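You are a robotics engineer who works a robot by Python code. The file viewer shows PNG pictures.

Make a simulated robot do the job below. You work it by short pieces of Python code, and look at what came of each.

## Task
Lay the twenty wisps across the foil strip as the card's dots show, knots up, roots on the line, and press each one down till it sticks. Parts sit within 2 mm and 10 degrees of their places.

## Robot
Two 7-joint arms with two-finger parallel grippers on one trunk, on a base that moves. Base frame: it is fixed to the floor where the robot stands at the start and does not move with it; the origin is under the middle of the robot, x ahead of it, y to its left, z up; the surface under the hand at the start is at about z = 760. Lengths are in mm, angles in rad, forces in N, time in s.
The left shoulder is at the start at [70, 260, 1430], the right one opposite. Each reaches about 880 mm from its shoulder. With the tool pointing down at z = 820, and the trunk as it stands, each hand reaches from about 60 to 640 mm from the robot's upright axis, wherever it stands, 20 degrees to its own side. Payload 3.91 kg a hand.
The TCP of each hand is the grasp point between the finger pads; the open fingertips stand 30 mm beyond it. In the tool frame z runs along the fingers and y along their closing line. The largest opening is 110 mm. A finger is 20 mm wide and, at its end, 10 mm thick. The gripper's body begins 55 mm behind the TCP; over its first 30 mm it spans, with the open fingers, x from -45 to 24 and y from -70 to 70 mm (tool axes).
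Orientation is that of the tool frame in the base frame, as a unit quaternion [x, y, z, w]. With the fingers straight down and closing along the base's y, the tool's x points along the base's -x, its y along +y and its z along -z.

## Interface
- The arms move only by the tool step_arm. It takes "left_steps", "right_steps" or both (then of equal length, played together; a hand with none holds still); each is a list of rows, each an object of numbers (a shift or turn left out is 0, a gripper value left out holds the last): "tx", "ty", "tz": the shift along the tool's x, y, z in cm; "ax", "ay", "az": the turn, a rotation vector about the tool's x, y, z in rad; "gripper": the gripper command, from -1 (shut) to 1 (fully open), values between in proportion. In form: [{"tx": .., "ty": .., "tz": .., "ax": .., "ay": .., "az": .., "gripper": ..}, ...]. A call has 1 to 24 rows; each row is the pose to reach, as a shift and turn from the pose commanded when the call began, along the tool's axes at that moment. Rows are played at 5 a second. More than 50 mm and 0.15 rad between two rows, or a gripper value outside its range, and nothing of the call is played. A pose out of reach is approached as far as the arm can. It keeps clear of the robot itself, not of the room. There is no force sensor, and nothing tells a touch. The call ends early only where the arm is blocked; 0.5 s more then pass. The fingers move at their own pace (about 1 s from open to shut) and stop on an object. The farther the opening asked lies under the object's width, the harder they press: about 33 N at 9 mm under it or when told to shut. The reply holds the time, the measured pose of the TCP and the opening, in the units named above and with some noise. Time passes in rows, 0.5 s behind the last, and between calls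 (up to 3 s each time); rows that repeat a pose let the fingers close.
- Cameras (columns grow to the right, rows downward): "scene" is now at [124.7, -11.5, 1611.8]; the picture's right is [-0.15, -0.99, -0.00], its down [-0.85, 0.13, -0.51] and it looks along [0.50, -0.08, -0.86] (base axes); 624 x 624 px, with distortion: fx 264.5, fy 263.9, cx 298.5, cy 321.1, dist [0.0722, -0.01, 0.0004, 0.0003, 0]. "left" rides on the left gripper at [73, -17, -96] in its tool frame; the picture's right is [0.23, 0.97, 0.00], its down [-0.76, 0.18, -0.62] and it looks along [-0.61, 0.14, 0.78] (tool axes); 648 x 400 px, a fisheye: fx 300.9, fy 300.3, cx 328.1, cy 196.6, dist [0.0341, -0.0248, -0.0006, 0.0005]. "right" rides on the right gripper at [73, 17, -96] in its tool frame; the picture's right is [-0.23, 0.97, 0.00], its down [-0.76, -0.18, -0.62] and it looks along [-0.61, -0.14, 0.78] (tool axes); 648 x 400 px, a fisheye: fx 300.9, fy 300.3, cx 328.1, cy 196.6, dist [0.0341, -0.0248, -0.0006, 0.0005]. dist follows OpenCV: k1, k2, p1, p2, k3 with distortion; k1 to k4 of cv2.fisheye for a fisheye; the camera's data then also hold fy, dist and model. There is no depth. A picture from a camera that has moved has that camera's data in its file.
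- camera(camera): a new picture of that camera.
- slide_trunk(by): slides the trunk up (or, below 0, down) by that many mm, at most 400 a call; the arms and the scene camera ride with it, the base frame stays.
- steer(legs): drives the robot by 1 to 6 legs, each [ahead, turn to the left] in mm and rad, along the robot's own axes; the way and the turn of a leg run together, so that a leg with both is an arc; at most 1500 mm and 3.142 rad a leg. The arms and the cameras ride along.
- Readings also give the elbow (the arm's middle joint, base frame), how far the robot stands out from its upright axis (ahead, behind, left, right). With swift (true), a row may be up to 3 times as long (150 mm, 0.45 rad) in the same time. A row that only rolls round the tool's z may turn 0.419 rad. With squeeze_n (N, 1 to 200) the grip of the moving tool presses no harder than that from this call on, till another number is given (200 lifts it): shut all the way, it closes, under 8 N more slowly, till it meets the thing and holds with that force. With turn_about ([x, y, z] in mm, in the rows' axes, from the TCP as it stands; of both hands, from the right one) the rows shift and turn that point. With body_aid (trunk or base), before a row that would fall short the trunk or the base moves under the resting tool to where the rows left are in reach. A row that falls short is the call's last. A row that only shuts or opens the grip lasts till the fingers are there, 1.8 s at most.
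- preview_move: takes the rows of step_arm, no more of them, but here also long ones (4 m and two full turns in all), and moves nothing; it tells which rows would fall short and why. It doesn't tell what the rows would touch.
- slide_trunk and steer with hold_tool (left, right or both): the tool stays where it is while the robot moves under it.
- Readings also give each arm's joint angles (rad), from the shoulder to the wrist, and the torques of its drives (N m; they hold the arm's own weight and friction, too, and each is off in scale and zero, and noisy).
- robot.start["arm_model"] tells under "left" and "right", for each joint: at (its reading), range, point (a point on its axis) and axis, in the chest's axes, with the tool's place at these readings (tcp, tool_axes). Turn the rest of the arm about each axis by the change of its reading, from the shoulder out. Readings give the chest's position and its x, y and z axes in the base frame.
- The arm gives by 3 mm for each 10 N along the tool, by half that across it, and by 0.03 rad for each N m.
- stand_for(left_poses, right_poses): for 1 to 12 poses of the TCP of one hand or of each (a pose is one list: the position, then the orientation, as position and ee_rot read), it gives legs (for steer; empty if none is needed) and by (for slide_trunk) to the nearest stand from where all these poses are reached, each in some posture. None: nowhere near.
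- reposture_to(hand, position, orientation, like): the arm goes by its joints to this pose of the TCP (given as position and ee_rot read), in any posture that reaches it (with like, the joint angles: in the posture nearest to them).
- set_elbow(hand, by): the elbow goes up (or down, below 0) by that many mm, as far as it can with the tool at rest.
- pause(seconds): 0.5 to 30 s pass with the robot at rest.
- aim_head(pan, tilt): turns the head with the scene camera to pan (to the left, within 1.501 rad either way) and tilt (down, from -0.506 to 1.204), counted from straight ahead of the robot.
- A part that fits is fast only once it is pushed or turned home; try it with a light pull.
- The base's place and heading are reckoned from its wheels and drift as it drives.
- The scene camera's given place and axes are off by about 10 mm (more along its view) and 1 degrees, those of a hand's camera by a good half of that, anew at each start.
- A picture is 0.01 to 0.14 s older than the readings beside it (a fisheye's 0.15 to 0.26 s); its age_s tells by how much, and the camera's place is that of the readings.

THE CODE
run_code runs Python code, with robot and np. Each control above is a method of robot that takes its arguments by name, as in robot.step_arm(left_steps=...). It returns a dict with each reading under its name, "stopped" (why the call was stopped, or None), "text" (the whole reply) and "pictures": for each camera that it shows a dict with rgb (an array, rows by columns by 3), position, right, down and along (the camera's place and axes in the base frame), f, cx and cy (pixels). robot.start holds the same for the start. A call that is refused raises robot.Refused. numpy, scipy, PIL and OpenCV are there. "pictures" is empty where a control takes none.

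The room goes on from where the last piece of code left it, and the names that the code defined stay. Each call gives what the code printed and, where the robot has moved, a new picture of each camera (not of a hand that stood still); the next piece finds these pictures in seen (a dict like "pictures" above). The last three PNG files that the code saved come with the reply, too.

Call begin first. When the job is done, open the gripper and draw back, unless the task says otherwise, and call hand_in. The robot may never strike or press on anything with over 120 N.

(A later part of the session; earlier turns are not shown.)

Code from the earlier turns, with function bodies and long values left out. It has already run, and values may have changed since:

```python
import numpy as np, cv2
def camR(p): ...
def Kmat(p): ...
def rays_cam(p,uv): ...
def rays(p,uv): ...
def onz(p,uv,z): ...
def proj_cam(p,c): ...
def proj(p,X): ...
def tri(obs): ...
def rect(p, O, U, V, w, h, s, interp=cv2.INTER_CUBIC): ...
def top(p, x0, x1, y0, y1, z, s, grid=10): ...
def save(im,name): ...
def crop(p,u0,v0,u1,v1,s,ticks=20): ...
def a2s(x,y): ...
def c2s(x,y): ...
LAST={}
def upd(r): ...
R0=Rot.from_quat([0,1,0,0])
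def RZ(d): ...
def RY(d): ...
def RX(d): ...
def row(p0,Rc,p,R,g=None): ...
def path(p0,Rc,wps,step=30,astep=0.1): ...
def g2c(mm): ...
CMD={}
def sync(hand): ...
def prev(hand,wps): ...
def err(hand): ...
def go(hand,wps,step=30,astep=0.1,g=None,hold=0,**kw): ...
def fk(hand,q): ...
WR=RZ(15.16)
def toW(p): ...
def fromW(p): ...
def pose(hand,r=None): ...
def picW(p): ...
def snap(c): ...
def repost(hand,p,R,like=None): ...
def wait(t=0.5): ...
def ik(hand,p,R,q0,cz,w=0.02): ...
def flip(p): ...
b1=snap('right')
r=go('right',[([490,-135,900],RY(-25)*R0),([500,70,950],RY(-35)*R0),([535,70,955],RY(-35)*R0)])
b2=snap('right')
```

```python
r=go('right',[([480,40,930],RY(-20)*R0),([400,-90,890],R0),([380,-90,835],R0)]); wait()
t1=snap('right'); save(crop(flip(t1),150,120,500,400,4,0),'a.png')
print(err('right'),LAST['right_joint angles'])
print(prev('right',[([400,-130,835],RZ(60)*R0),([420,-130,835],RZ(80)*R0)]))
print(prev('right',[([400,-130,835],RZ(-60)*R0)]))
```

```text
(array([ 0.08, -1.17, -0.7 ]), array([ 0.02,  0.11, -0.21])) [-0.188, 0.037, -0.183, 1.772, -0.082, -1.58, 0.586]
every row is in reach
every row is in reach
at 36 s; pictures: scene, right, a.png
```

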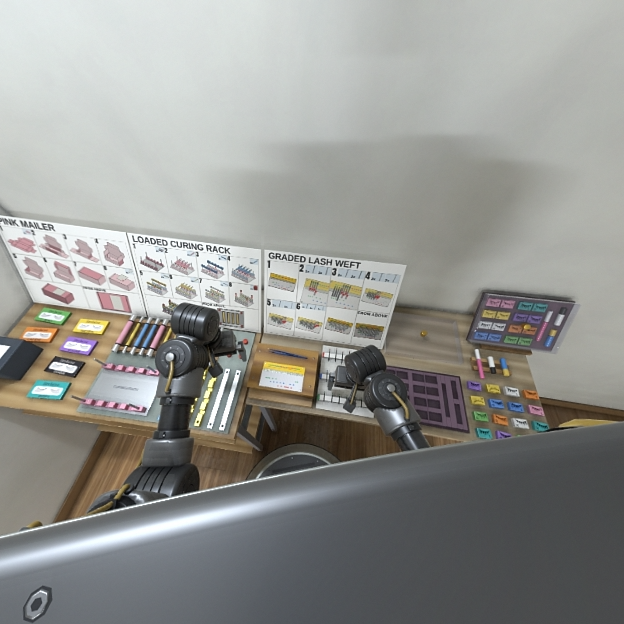

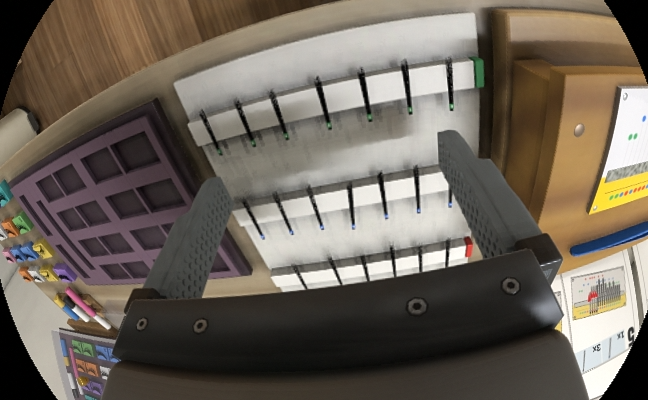

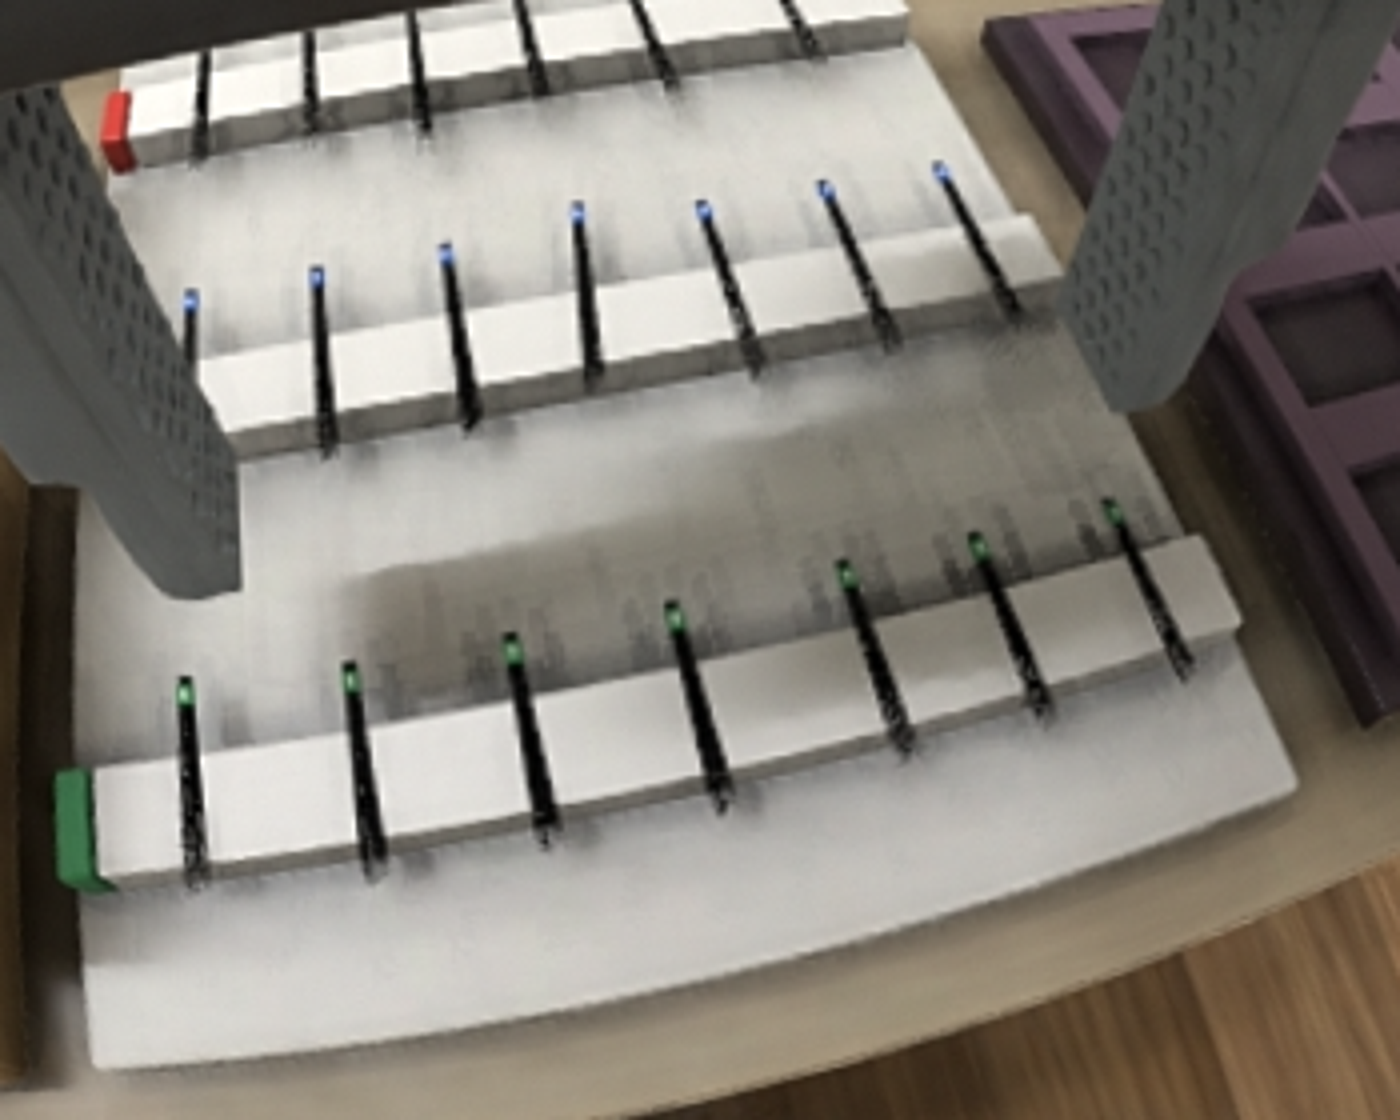

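```python
Rs=RZ(70)*RY(-25)*R0
print(prev('right',[([370,-130,835],RZ(70)*R0),([365,-120,818],Rs)]))
r=go('right',[([370,-130,835],RZ(70)*R0)]); wait()
t2=snap('right'); save(crop(flip(t2),150,120,500,400,4,0),'a.png')
r=go('right',[([365,-120,818],Rs)]); wait()
t3=snap('right'); save(crop(flip(t3),150,120,500,400,4,0),'b.png')
print(err('right'),LAST['right_joint angles'])
```

```text
every row is in reach
(array([-1.9 , -0.97,  0.5 ]), array([-0.26, -0.06, -0.17])) [-0.267, -0.098, 0.452, 1.721, -1.138, -1.066, -0.26]
at 42 s; pictures: scene, right, a.png, b.png
```

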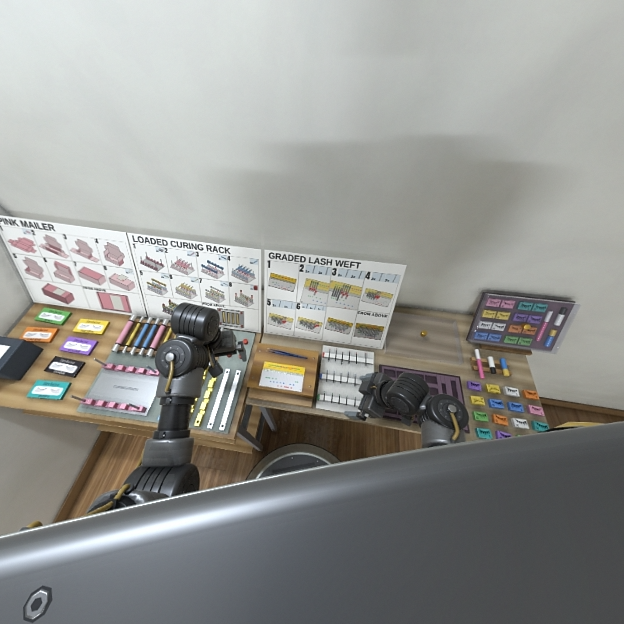

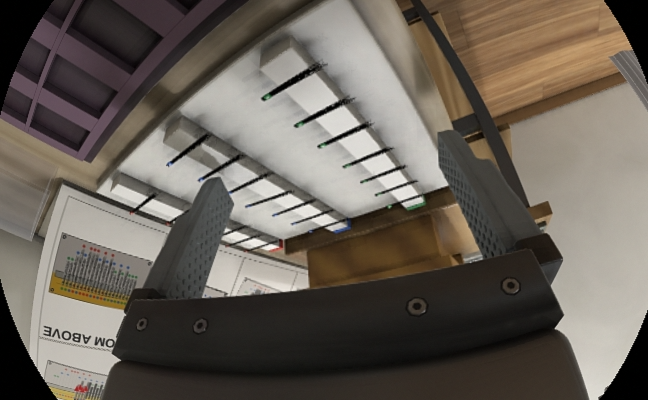

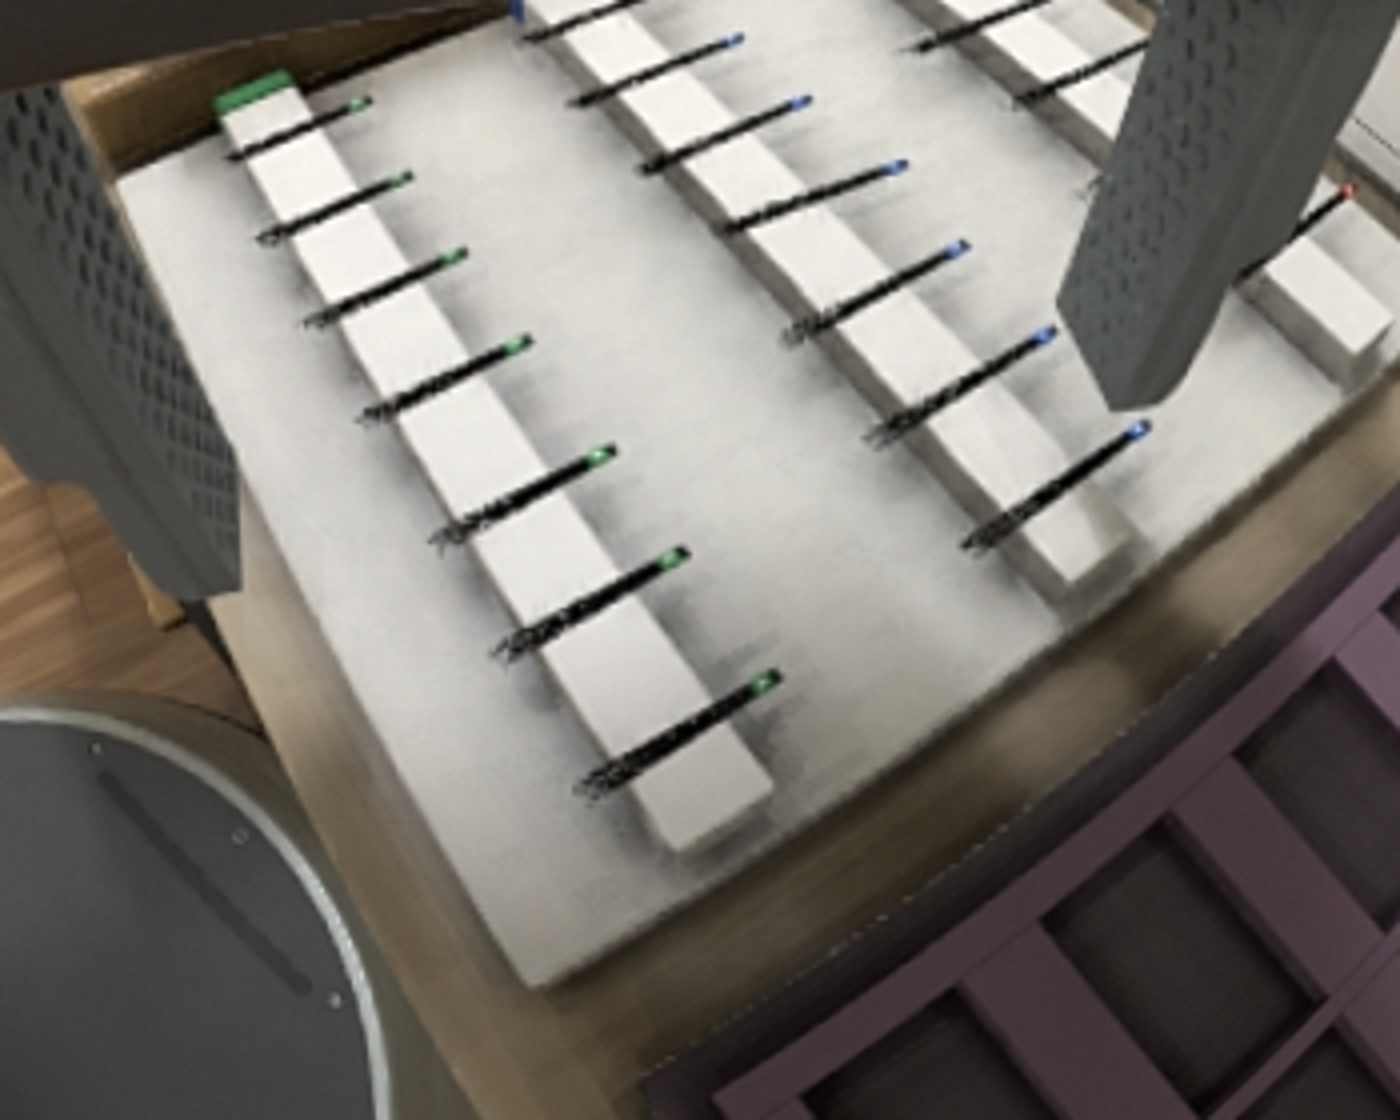

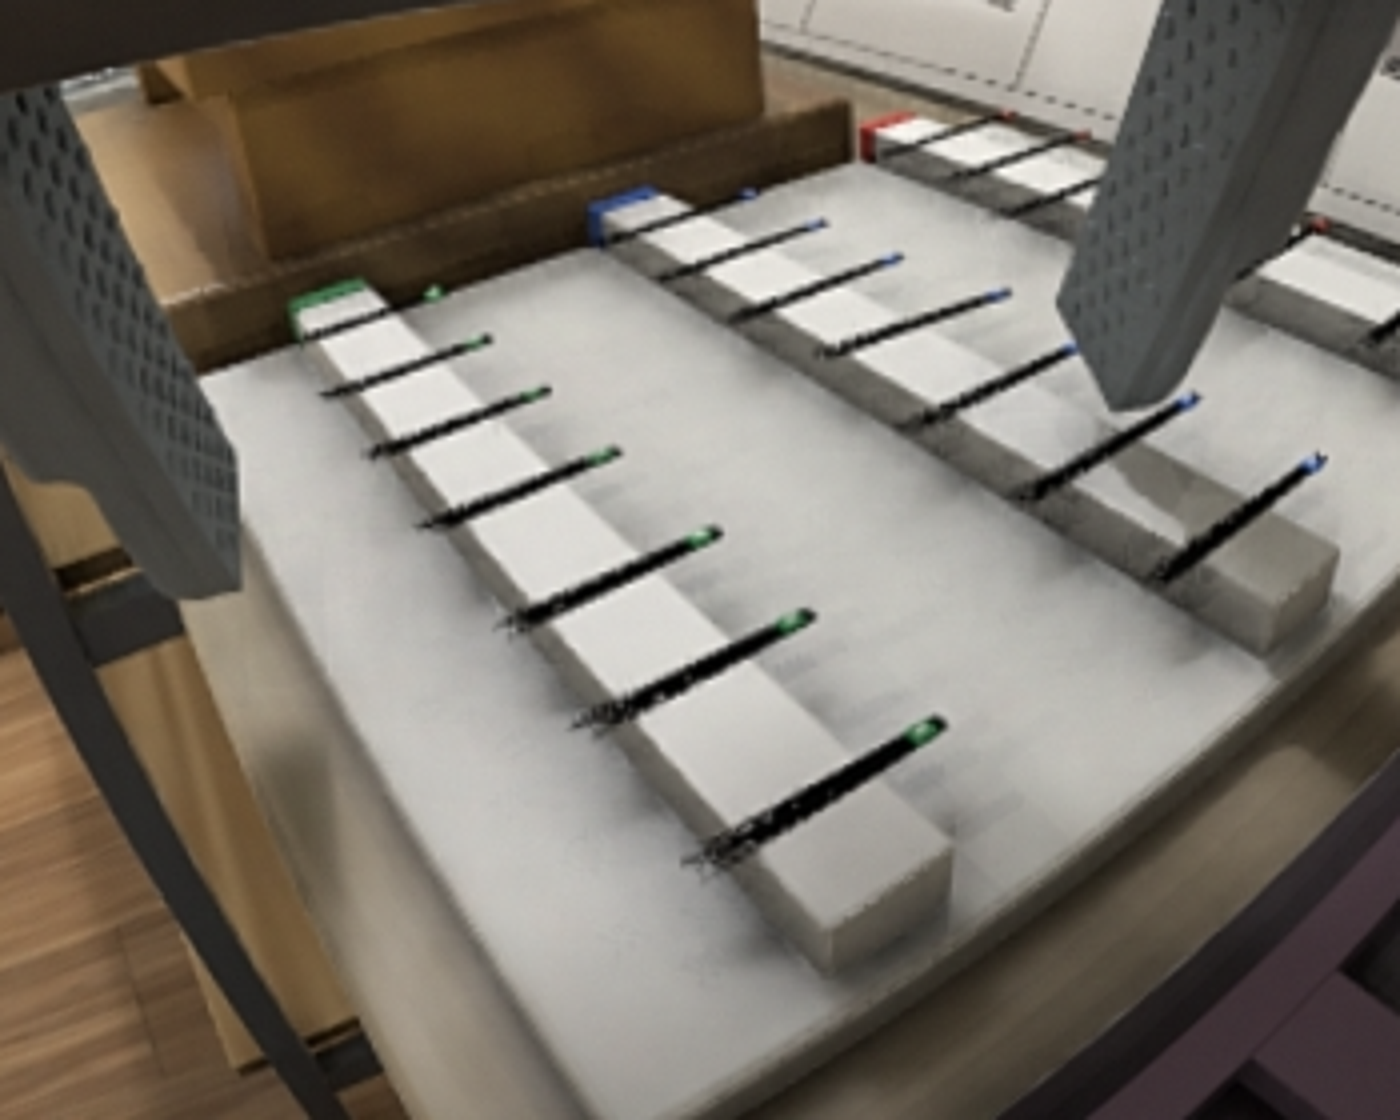

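```python
r=go('left',[([370,400,940],RZ(18)*R0)])
r=go('right',[([365,-120,900],RZ(35)*R0),([370,0,900],R0),([375,123,885],R0)]); wait()
c0=snap('right'); save(crop(flip(c0),150,120,500,400,4,0),'a.png')
save(top(c0,330,440,45,200,830,8,10),'b.png')
print(err('right'),LAST['right_joint angles'])
```

```text
Traceback (most recent call last):
  File "code20", line 2, in <module>
    r=go('left',[([370,400,940],RZ(18)*R0)])
RuntimeError: move failed: None | [  2.66 -83.03   2.1 ] | time_s: 42.8
left_position: [448.3, 297.1, 942.1]
left_ee_rot: [-0.286, 0.958, 0.001, 0.0]
left_opening: 110.1
left_joint angles: [0.138, -0.089, -0.072, 1.754, -0.241, -1.909, 0.314]
left_joint torques: [12.19, -2.22, -2.02, 6.25, 0.04, 0.17, 0.18]
left_elbow: [176.9, 169.3, 1059.3]
left hand out of reach, approached as far as the arm can: row 2 (row 2: the arm would meet the robot's body; short by 11.0 mm and 0.0 rad)
right_position: [554.2, -128.8, 818.7]
right_ee_rot: [-0.66, 0.72, 0.144, 0.
at 43 s; pictures: scene, left
```

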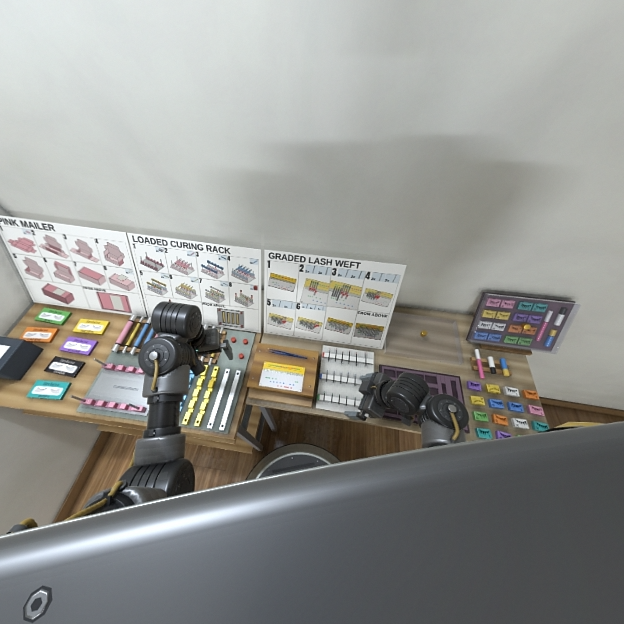

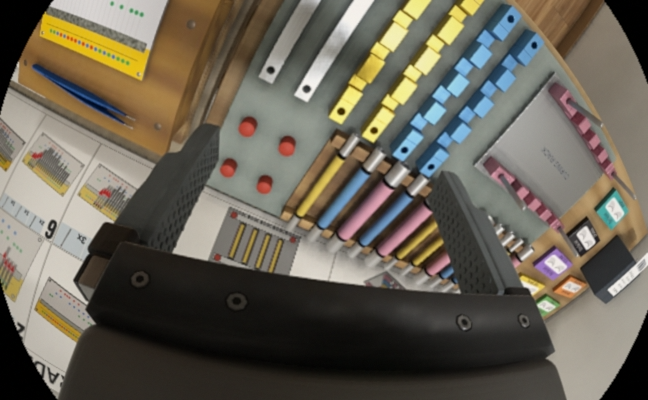

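```python
r=upd(robot.set_elbow(hand='left',by=30)); print(r['left_joint angles'],r['left_elbow'])
sync('left')
RL=RZ(-80)*RY(-35)*R0
print(prev('left',[([370,380,920],RZ(-30)*R0),([375,340,890],RL)]))
print(prev('left',[([370,400,920],RZ(18)*R0)]))
for p in [(375,340,890),(375,270,870)]:
  for q0 in ([0.3,0.5,-0.7,1.5,-0.3,-1.0,-0.8],[0.2,0.1,0,1.5,-0.3,-1.5,1.5]):
    q,e,mg,el=ik('left',RZ(-18).apply(p),RZ(-18)*RL,np.array(q0),1430); print(p,q.round(2),e,mg,el.round(0))
```

```text
[0.138, -0.089, -0.073, 1.754, -0.241, -1.909, 0.316] [176.9, 169.3, 1059.3]
left hand would fall short: row 1, 2 (row 1: the arm would meet the robot's body; short by 66.0 mm and 0.838 rad; another posture of the arm reaches the last pose; with body_aid the robot looks for a place from which the rows are in reach)
every row is in reach
(375, 340, 890) [ 0.88  0.67 -1.5   1.35 -0.83  0.14  0.37] 0.00017468902452449678 0.6346938852779253 [ 314.  472. 1230.]
(375, 340, 890) [ 0.88  0.67 -1.5   1.35 -0.83  0.14  0.37] 0.00017460767287825292 0.634685878272913 [ 314.  472. 1230.]
(375, 270, 870) [ 0.8   0.57 -1.46  1.37 -0.81  0.01  0.41] 0.00014427923784569193 0.6556907261523695 [ 313.  437. 1198.]
(375, 270, 870) [ 0.8   0.57 -1.46  1.37 -0.81  0.01  0.41] 0.00014430576767586413 0.6556636746667535 [ 313.  437. 1198.]
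at 43 s; pictures: scene
```

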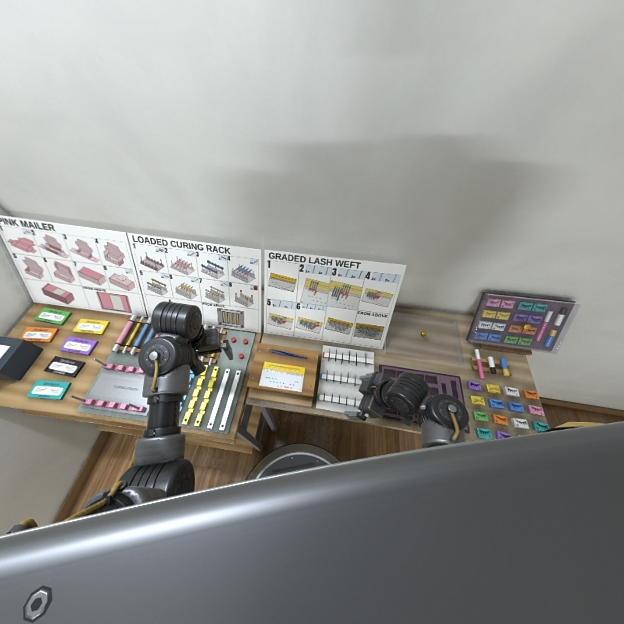

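```python
wps=[([410,330,915],RZ(18)*RY(-30)*R0),([400,350,905],RZ(-30)*RY(-35)*R0),([375,340,900],RL)]
t=prev('left',wps); print(t)
if t.startswith('every'):
    r=go('left',wps); print(r['left_joint angles'],toW(r['left_elbow']))
```

```text
every row is in reach
[0.586, 0.572, -0.813, 1.276, -1.264, -0.147, 0.115] [ 120.88909296  510.03522153 1168.2       ]
at 49 s; pictures: scene, left
```

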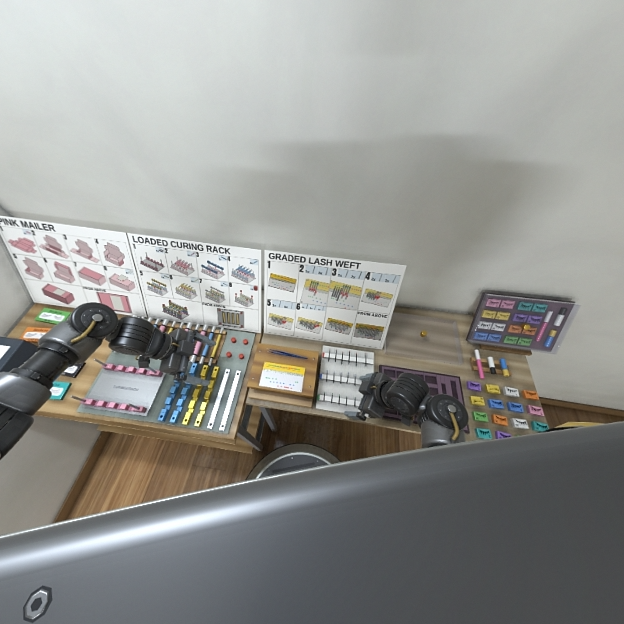

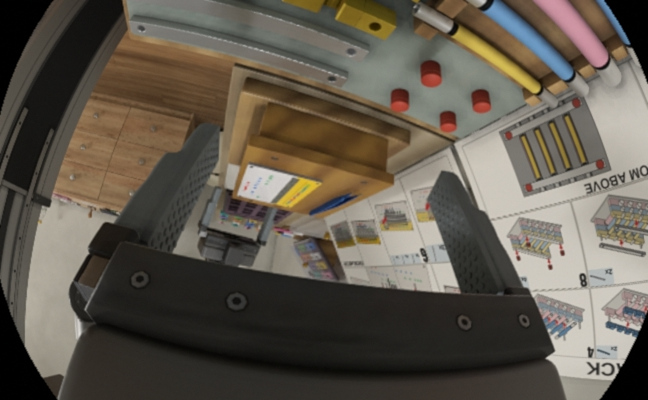

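```python
wps=[([365,-120,885],RZ(35)*RY(-10)*R0),([370,0,890],R0),([375,123,885],R0)]
t=prev('right',wps); print(t)
if t.startswith('every'):
    r=go('right',wps); wait()
    c0=snap('right'); save(crop(flip(c0),150,120,500,400,4,0),'a.png')
    save(top(c0,330,440,45,200,830,8,10),'b.png')
    print(err('right'),LAST['right_joint angles'])
```

```text
right hand would fall short: row 3 (row 3: the arm would meet the robot's body; short by 15.0 mm and 0.0 rad; another posture of the arm reaches the last pose; with body_aid the robot looks for a place from which the rows are in reach)
at 49 s; pictures: scene
```

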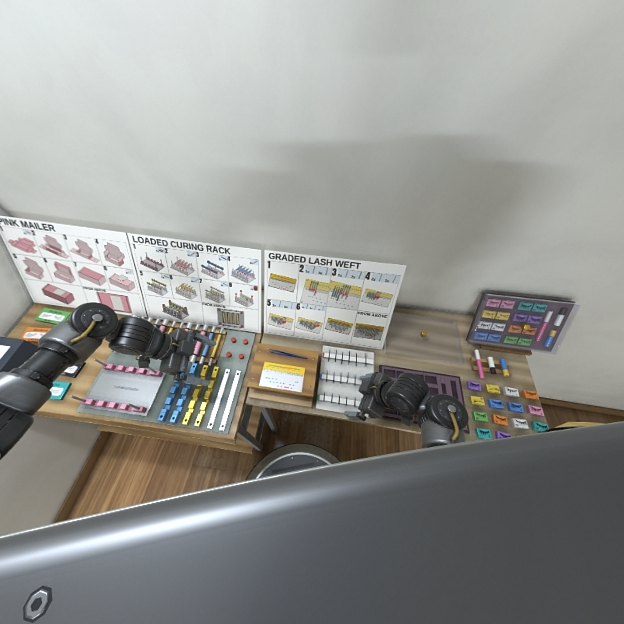

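```python
r=go('right',wps[:2]); print(r['right_joint angles'],r['right_elbow'])
r=upd(robot.set_elbow(hand='right',by=40)); print(r['right_joint angles'],r['right_elbow']); print(err('right'))
print(prev('right',[([375,123,885],R0),([385,178,885],R0),([385,178,860],R0)]))
```

```text
[-0.084, -0.086, -0.239, 1.81, -0.546, -1.782, 1.08] [348.0, -252.6, 1054.7]
[0.251, 0.206, -1.148, 1.721, 1.353, -1.888, 0.103] [489.3, -267.5, 1070.2]
(array([ 0.05, -0.49, -1.5 ]), array([-0.26, -0.2 ,  0.24]))
right hand would fall short: row 2, 3 (row 2: the arm would meet the robot's body; short by 46.0 mm and 0.0 rad; another posture of the arm reaches the last pose; with body_aid the robot looks for a place from which the rows are in reach)
at 54 s; pictures: scene, right
```

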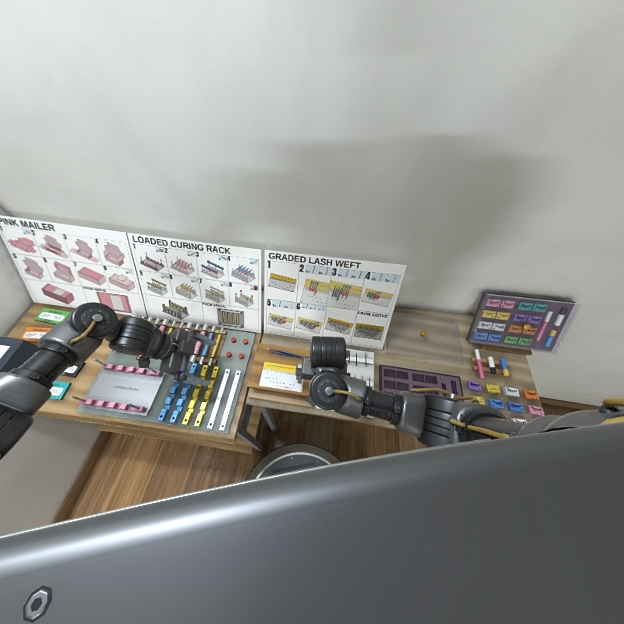

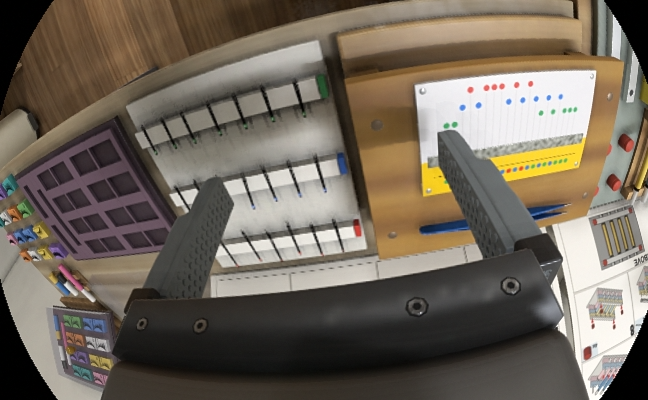

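```python
for z in (885,865):
  for y in (140,160,180):
    print(z,y,prev('right',[([385,60,885],R0),([385,y,z],R0)])[:200])
for yaw in (20,-20): print(yaw,prev('right',[([385,60,885],R0),([385,178,865],RZ(yaw)*R0)])[:200])
print(prev('right',[([385,60,885],R0),([420,178,865],R0)])[:200])
def PQ(p,R): return [float(x) for x in fromW(p)]+[float(x) for x in (WR*R).as_quat()]
print(robot.stand_for(right_poses=[PQ([385,178,865],R0),PQ([385,178,890],R0),PQ([500,-150,800],R0),PQ([350,-150,800],R0)])['text'])
```

```text
885 140 right hand would fall short: row 2 (row 2: the arm would meet the robot's body; short by 29.0 mm and 0.0 rad; another posture of the arm reaches the last pose; with body_aid the robot looks for a plac
885 160 right hand would fall short: row 2 (row 2: the arm would meet the robot's body; short by 49.0 mm and 0.0 rad; another posture of the arm reaches the last pose; with body_aid the robot looks for a plac
885 180 right hand would fall short: row 2 (row 2: the arm would meet the robot's body; short by 69.0 mm and 0.0 rad; another posture of the arm reaches the last pose; with body_aid the robot looks for a plac
865 140 right hand would fall short: row 2 (row 2: the arm would meet the robot's body; short by 19.0 mm and 0.0 rad; another posture of the arm reaches the last pose; with body_aid the robot looks for a plac
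865 160 right hand would fall short: row 2 (row 2: the arm would meet the robot's body; short by 33.0 mm and 0.0 rad; another posture of the arm reaches the last pose; with body_aid the robot looks for a plac
865 180 right hand would fall short: row 2 (row 2: the arm would meet the robot's body; short by 57.0 mm and 0.0 rad; another posture of the arm reaches the last pose; with body_aid the robot looks for a plac
20 right hand would fall short: row 2 (row 2: the arm would meet the robot's body; short by 53.0 mm and 0.157 rad; another posture of the arm reaches the last pose; with body_aid the robot looks for a pl
-20 right hand would fall short: row 2 (row 2: the arm would meet the robot's body; short by 57.0 mm and 0.175 rad; another posture of the arm reaches the last pose; with body_aid the robot looks for a pl
right hand would fall short: row 2 (row 2: the arm would meet the robot's body; short by 62.0 mm and 0.0 rad; another posture of the arm reaches the last pose; with body_aid the robot looks for a plac
legs: [[0.0, 0.262]]
by: 0.0
at 54 s; pictures: scene
```

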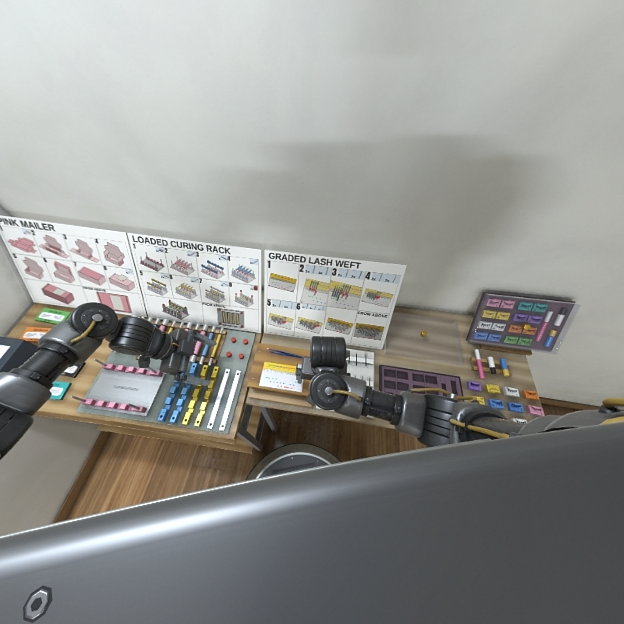

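```python
r=go('right',[([380,100,885],R0)]); wait(); print(r['right_joint angles'],toW(r['right_elbow']), RZ(-18).apply(toW(r['right_elbow'])))
c0=snap('right'); save(crop(flip(c0),150,120,500,400,4,0),'a.png')
save(top(c0,330,440,45,200,830,8,10),'b.png')
print(prev('right',[([380,110+10*i,885],R0) for i in range(8)]))
print(prev('right',[([380,110+10*i,865],R0) for i in range(8)]))
```

```text
[0.26, -0.079, -0.988, 1.438, 1.127, -1.761, 0.169] [ 238.90147021 -136.94209555 1071.5       ] [ 184.89136522 -204.0642866  1071.5       ]
right hand would fall short: row 4, 5, 6, 7, 8 (row 4: the arm would meet the robot's body; short by 10.0 mm and 0.0 rad; another posture of the arm reaches the last pose; with body_aid the robot looks for a place from which the rows are in reach)
right hand would fall short: row 3, 4, 5, 6, 7, 8 (row 3: the arm would meet the robot's body; short by 9.0 mm and 0.0 rad; another posture of the arm reaches the last pose; with body_aid the robot looks for a place from which the rows are in reach)
at 56 s; pictures: scene, right, a.png, b.png
```

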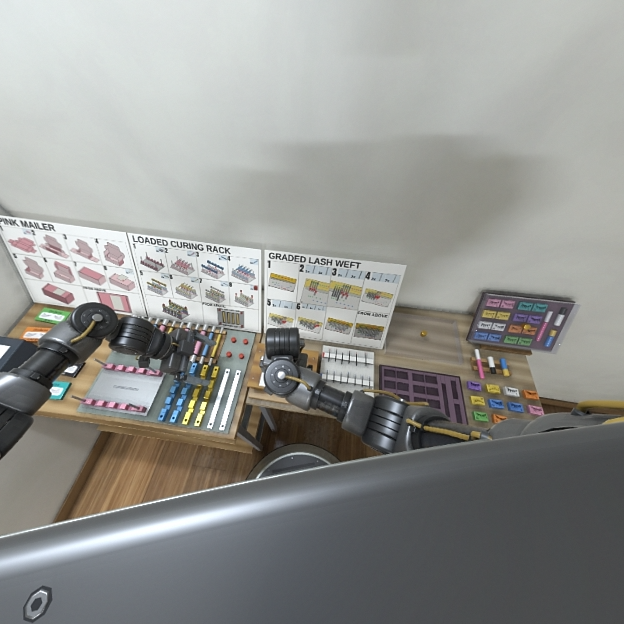

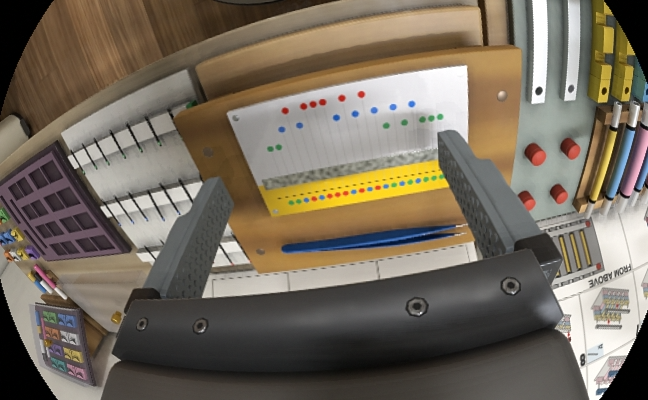

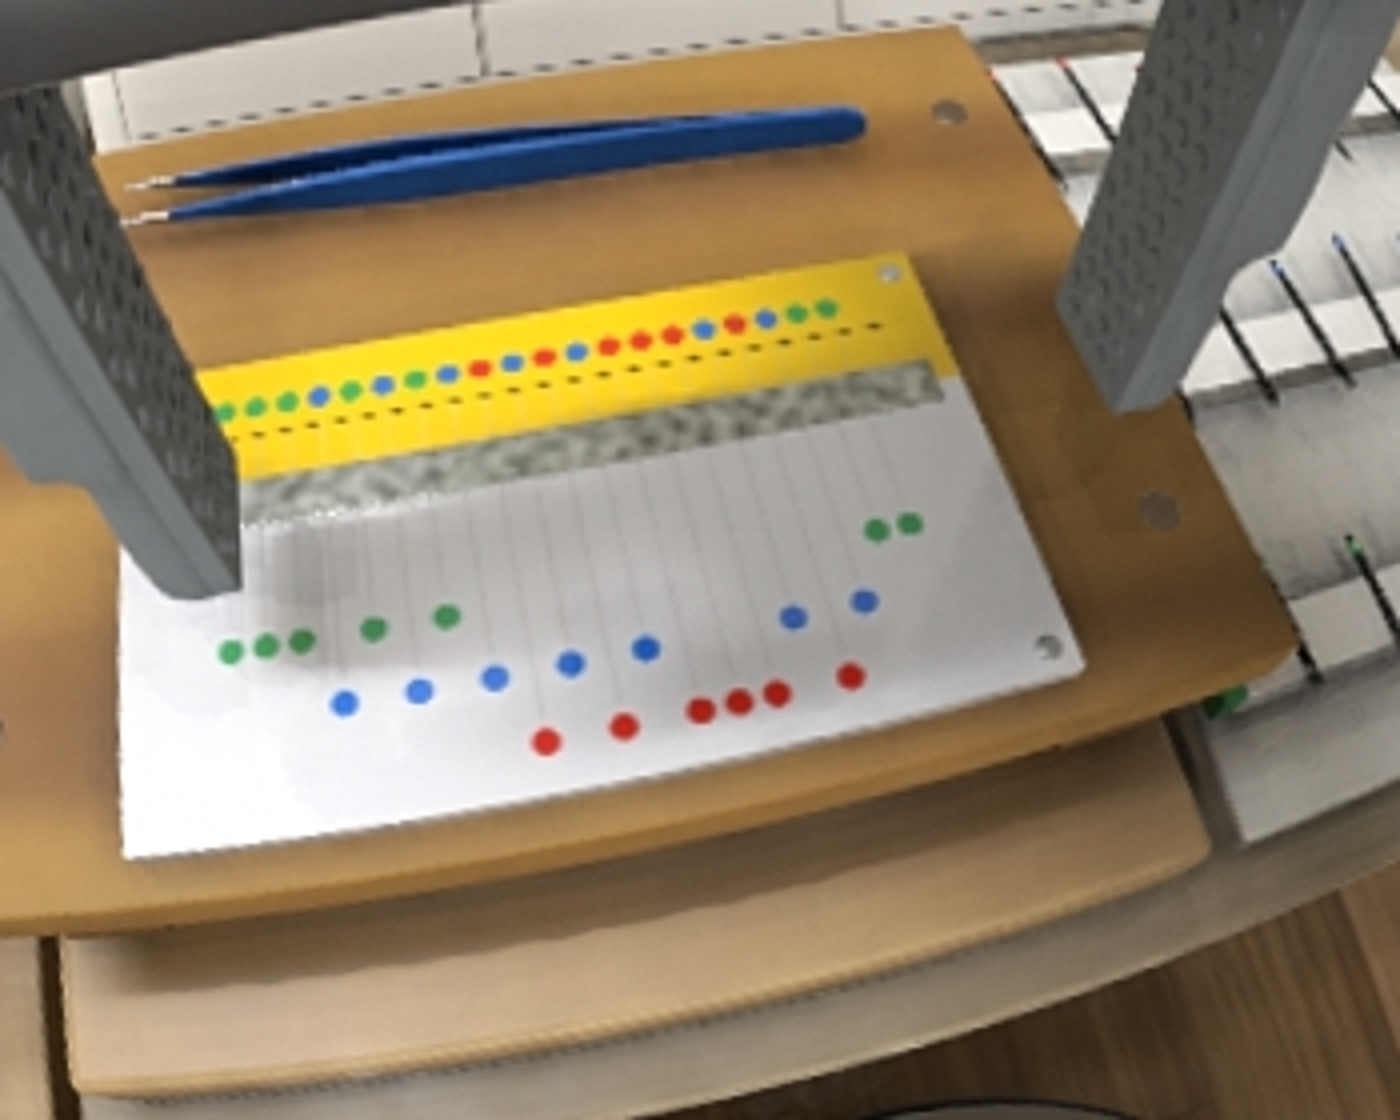

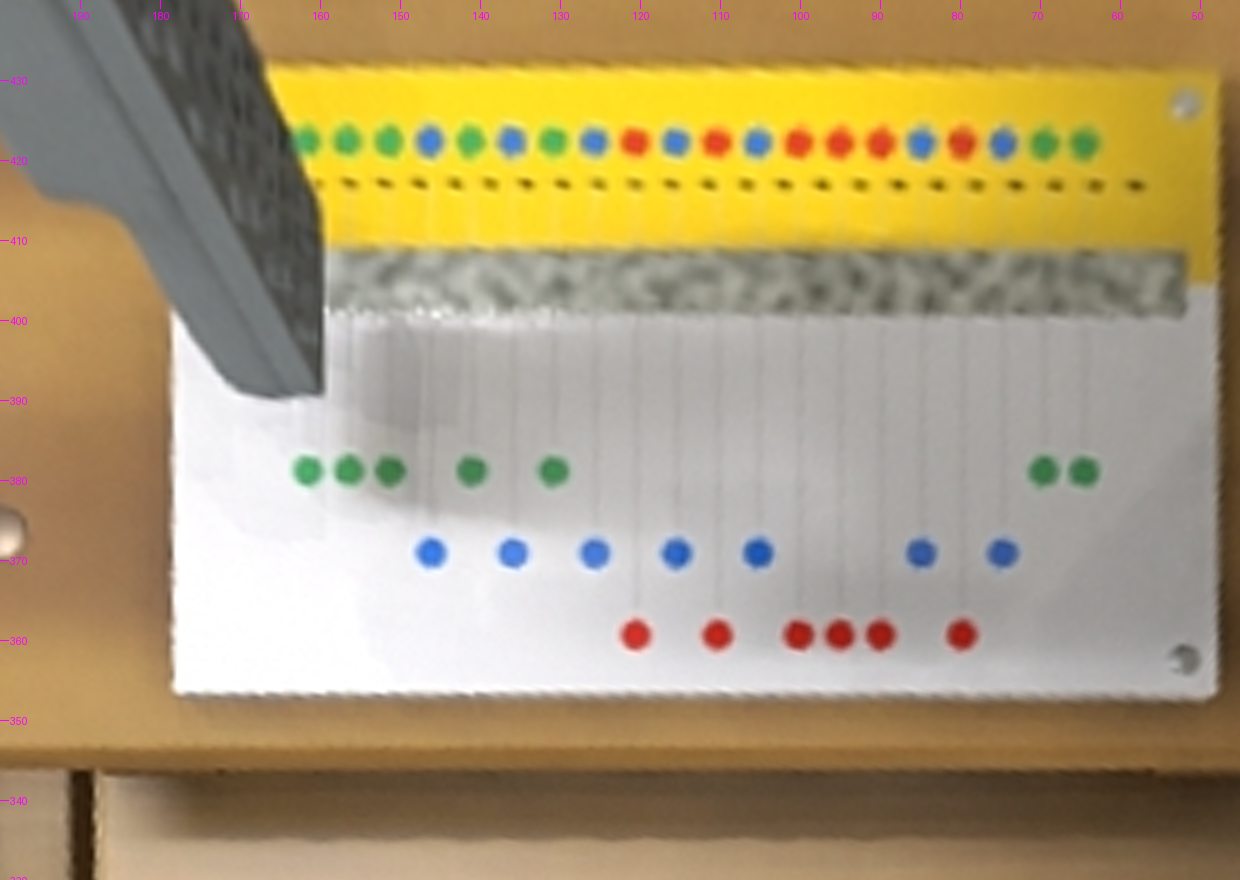

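```python
r=upd(robot.steer(legs=[[0,0.245]])); r=wait(1); print(r['text'])
sync('left');sync('right')
print(CMD['left'][0],CMD['right'][0])
print(prev('right',[([385,115,885],R0),([385,170,885],R0),([385,170,860],R0),([385,60,885],R0),([350,-20,885],R0),([350,-160,885],R0),([350,-160,800],R0),([500,-160,800],R0),([500,-15,800],R0)]))
```

```text
time_s: 58.6
left_position: [331.1, 373.5, 900.4]
left_ee_rot: [0.409, 0.861, -0.128, 0.274]
left_opening: 110.1
left_joint angles: [0.585, 0.574, -0.81, 1.283, -1.265, -0.148, 0.12]
left_joint torques: [18.42, 8.4, 5.46, 5.11, 0.11, 0.94, -0.01]
left_elbow: [27.8, 397.7, 1168.0]
right_position: [454.9, 166.5, 882.3]
right_ee_rot: [-0.254, 0.967, -0.003, 0.001]
right_opening: 110.0
right_joint angles: [0.26, -0.08, -0.984, 1.436, 1.127, -1.759, 0.166]
right_joint torques: [9.79, -8.18, 3.61, 6.82, 0.15, -0.05, 0.45]
right_elbow: [443.2, -110.8, 1073.1]
trunk travel left (down, up): [-941.0, -1.0]
robot x, y, heading: [170.8, -103.5, 0.826]
stands out: [536.0, 284.0, 529.0, 323.0]
chest position: [171.6, -104.2, 1430.1]
chest axes: [[0.6788, 0.7344, -0.0002], [-0.7344, 0.6788, -0.0001], [0.0001, 0.0002, 1.0]]
head pan, tilt: [-0.15, 1.035]
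[279.52090047 421.36476621 900.4       ] [344.87888496 189.19290343 882.3       ]
right hand would fall short: row 7, 8 (row 7: the arm would meet the robot's body; short by 28.0 mm and 0.0 rad; another posture of the arm reaches the last pose; with body_aid the robot looks for a place from which the rows are in reach)
at 59 s; pictures: scene, right, left
```

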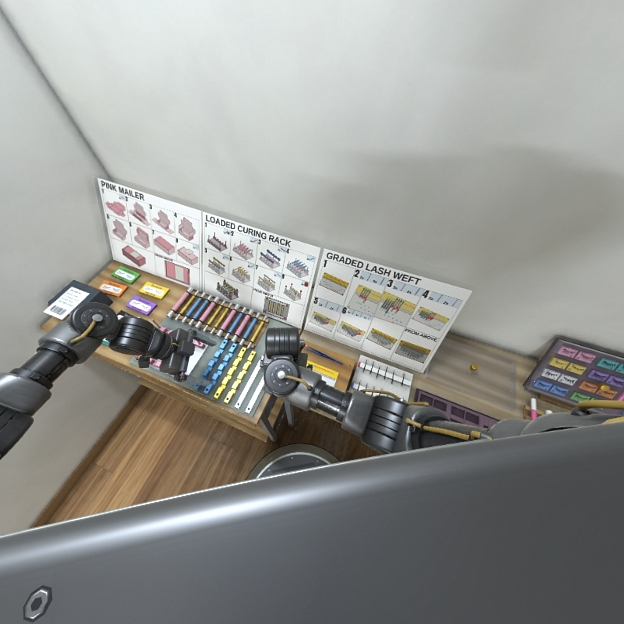

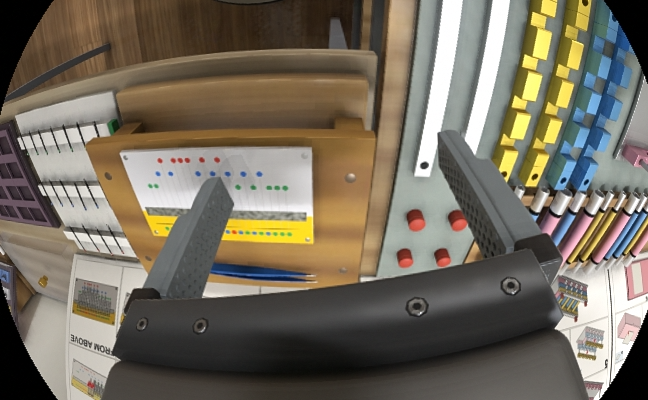

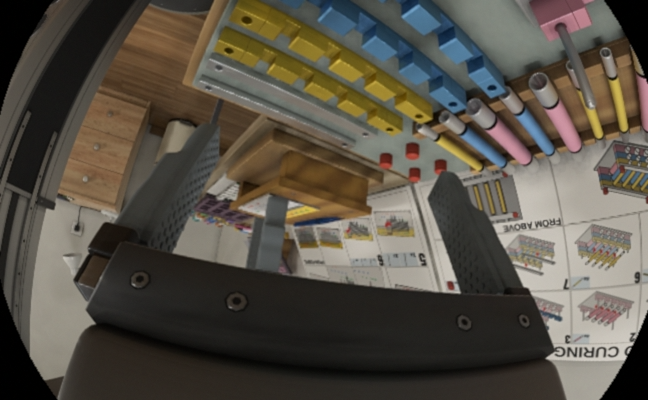

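```python
def safe(hand,wps,**kw):
    t=prev(hand,wps)
    if not t.startswith('every'):
        print('NOT MOVED:',t[:260]); return None
    return go(hand,wps,**kw)
views=[]
poses=[([375,115,885],R0),([365,115,880],RZ(25)*R0),([375,115,880],RZ(55)*R0),([385,115,885],RZ(55)*RY(-20)*R0),([385,115,885],RY(-20)*R0),([385,115,885],RZ(-30)*RY(-10)*R0),([375,115,880],RZ(-55)*R0),([360,115,885],RZ(-20)*R0),([370,140,895],RX(14)*R0),([370,90,895],RX(-14)*R0),([350,115,915],RY(-5)*R0),([400,115,878],R0),([395,115,885],RY(8)*R0)]
for p,R in poses:
    r=safe('right',[(p,R)])
    if r is None: continue
    wait(0.7); v=snap('right'); views.append(v); print(p,err('right'),LAST['right_joint angles'])
W=np.vstack([np.hstack([flip(v)[100:,100:550] for v in (views+[views[0]]*3)[i*4:i*4+4]]) for i in range(3)])
save(W,'a.png')
```

```text
[375, 115, 885] (array([ 0.66, -0.35,  2.1 ]), array([ 0.23, -0.03, -0.1 ])) [0.211, 0.112, -0.967, 1.644, 1.182, -1.827, 0.342]
[365, 115, 880] (array([-0.13,  1.12,  1.3 ]), array([ 0.1 ,  0.12, -0.03])) [0.154, 0.096, -0.908, 1.667, 1.016, -1.785, 0.017]
[375, 115, 880] (array([0.25, 0.07, 1.7 ]), array([ 0.19, -0.18, -0.11])) [0.113, 0.08, -0.789, 1.682, 0.794, -1.758, -0.401]
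[385, 115, 885] (array([ 0.07, -0.41,  1.6 ]), array([-0.09,  0.2 ,  0.27])) [-0.15, -0.07, -0.471, 1.84, 0.658, -1.342, -0.637]
[385, 115, 885] (array([-1.1 ,  0.63,  1.6 ]), array([-0.21,  0.04, -0.02])) [0.473, 0.227, -1.611, 1.651, 1.374, -1.745, 0.74]
[385, 115, 885] (array([-0.96,  0.38,  2.  ]), array([ 0.25,  0.2 , -0.14])) [0.333, 0.182, -1.229, 1.628, 1.131, -1.838, 1.141]
[375, 115, 880] (array([-1.57, -0.16,  3.2 ]), array([-0.  , -0.  ,  0.11])) [0.202, 0.103, -0.96, 1.628, 1.19, -1.813, 1.283]
[360, 115, 885] (array([-1.09, -0.58,  3.6 ]), array([-0.14, -0.07,  0.03])) [0.157, 0.117, -0.935, 1.703, 0.967, -1.805, 0.881]
[370, 140, 895] (array([-2.19, -0.02,  1.4 ]), array([ 0.14,  0.  , -0.22])) [-0.044, -0.106, -0.504, 1.778, 0.791, -1.578, 0.264]
[370, 90, 895] (array([-0.84, -0.84,  0.9 ]), array([ 0.21, -0.  ,  0.12])) [0.232, 0.164, -0.967, 1.679, 0.649, -2.011, 0.838]
[350, 115, 915] (array([-0.59, -0.08,  1.3 ]), array([ 0.12, -0.11,  0.26])) [0.182, 0.197, -1.023, 1.855, 0.682, -1.841, 0.906]
[400, 115, 878] (array([-0.53,  0.76,  2.3 ]), array([ 0.11, -0.02,  0.35])) [0.112, 0.045, -0.661, 1.644, 0.677, -1.74, 0.543]
[395, 115, 885] (array([ 0.08, -0.54,  2.9 ]), array([ 0.1 , -0.38,  0.15])) [0.113, -0.012, -0.546, 1.628, 0.66, -1.848, 0.454]
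at 88 s; pictures: scene, right, a.png
```

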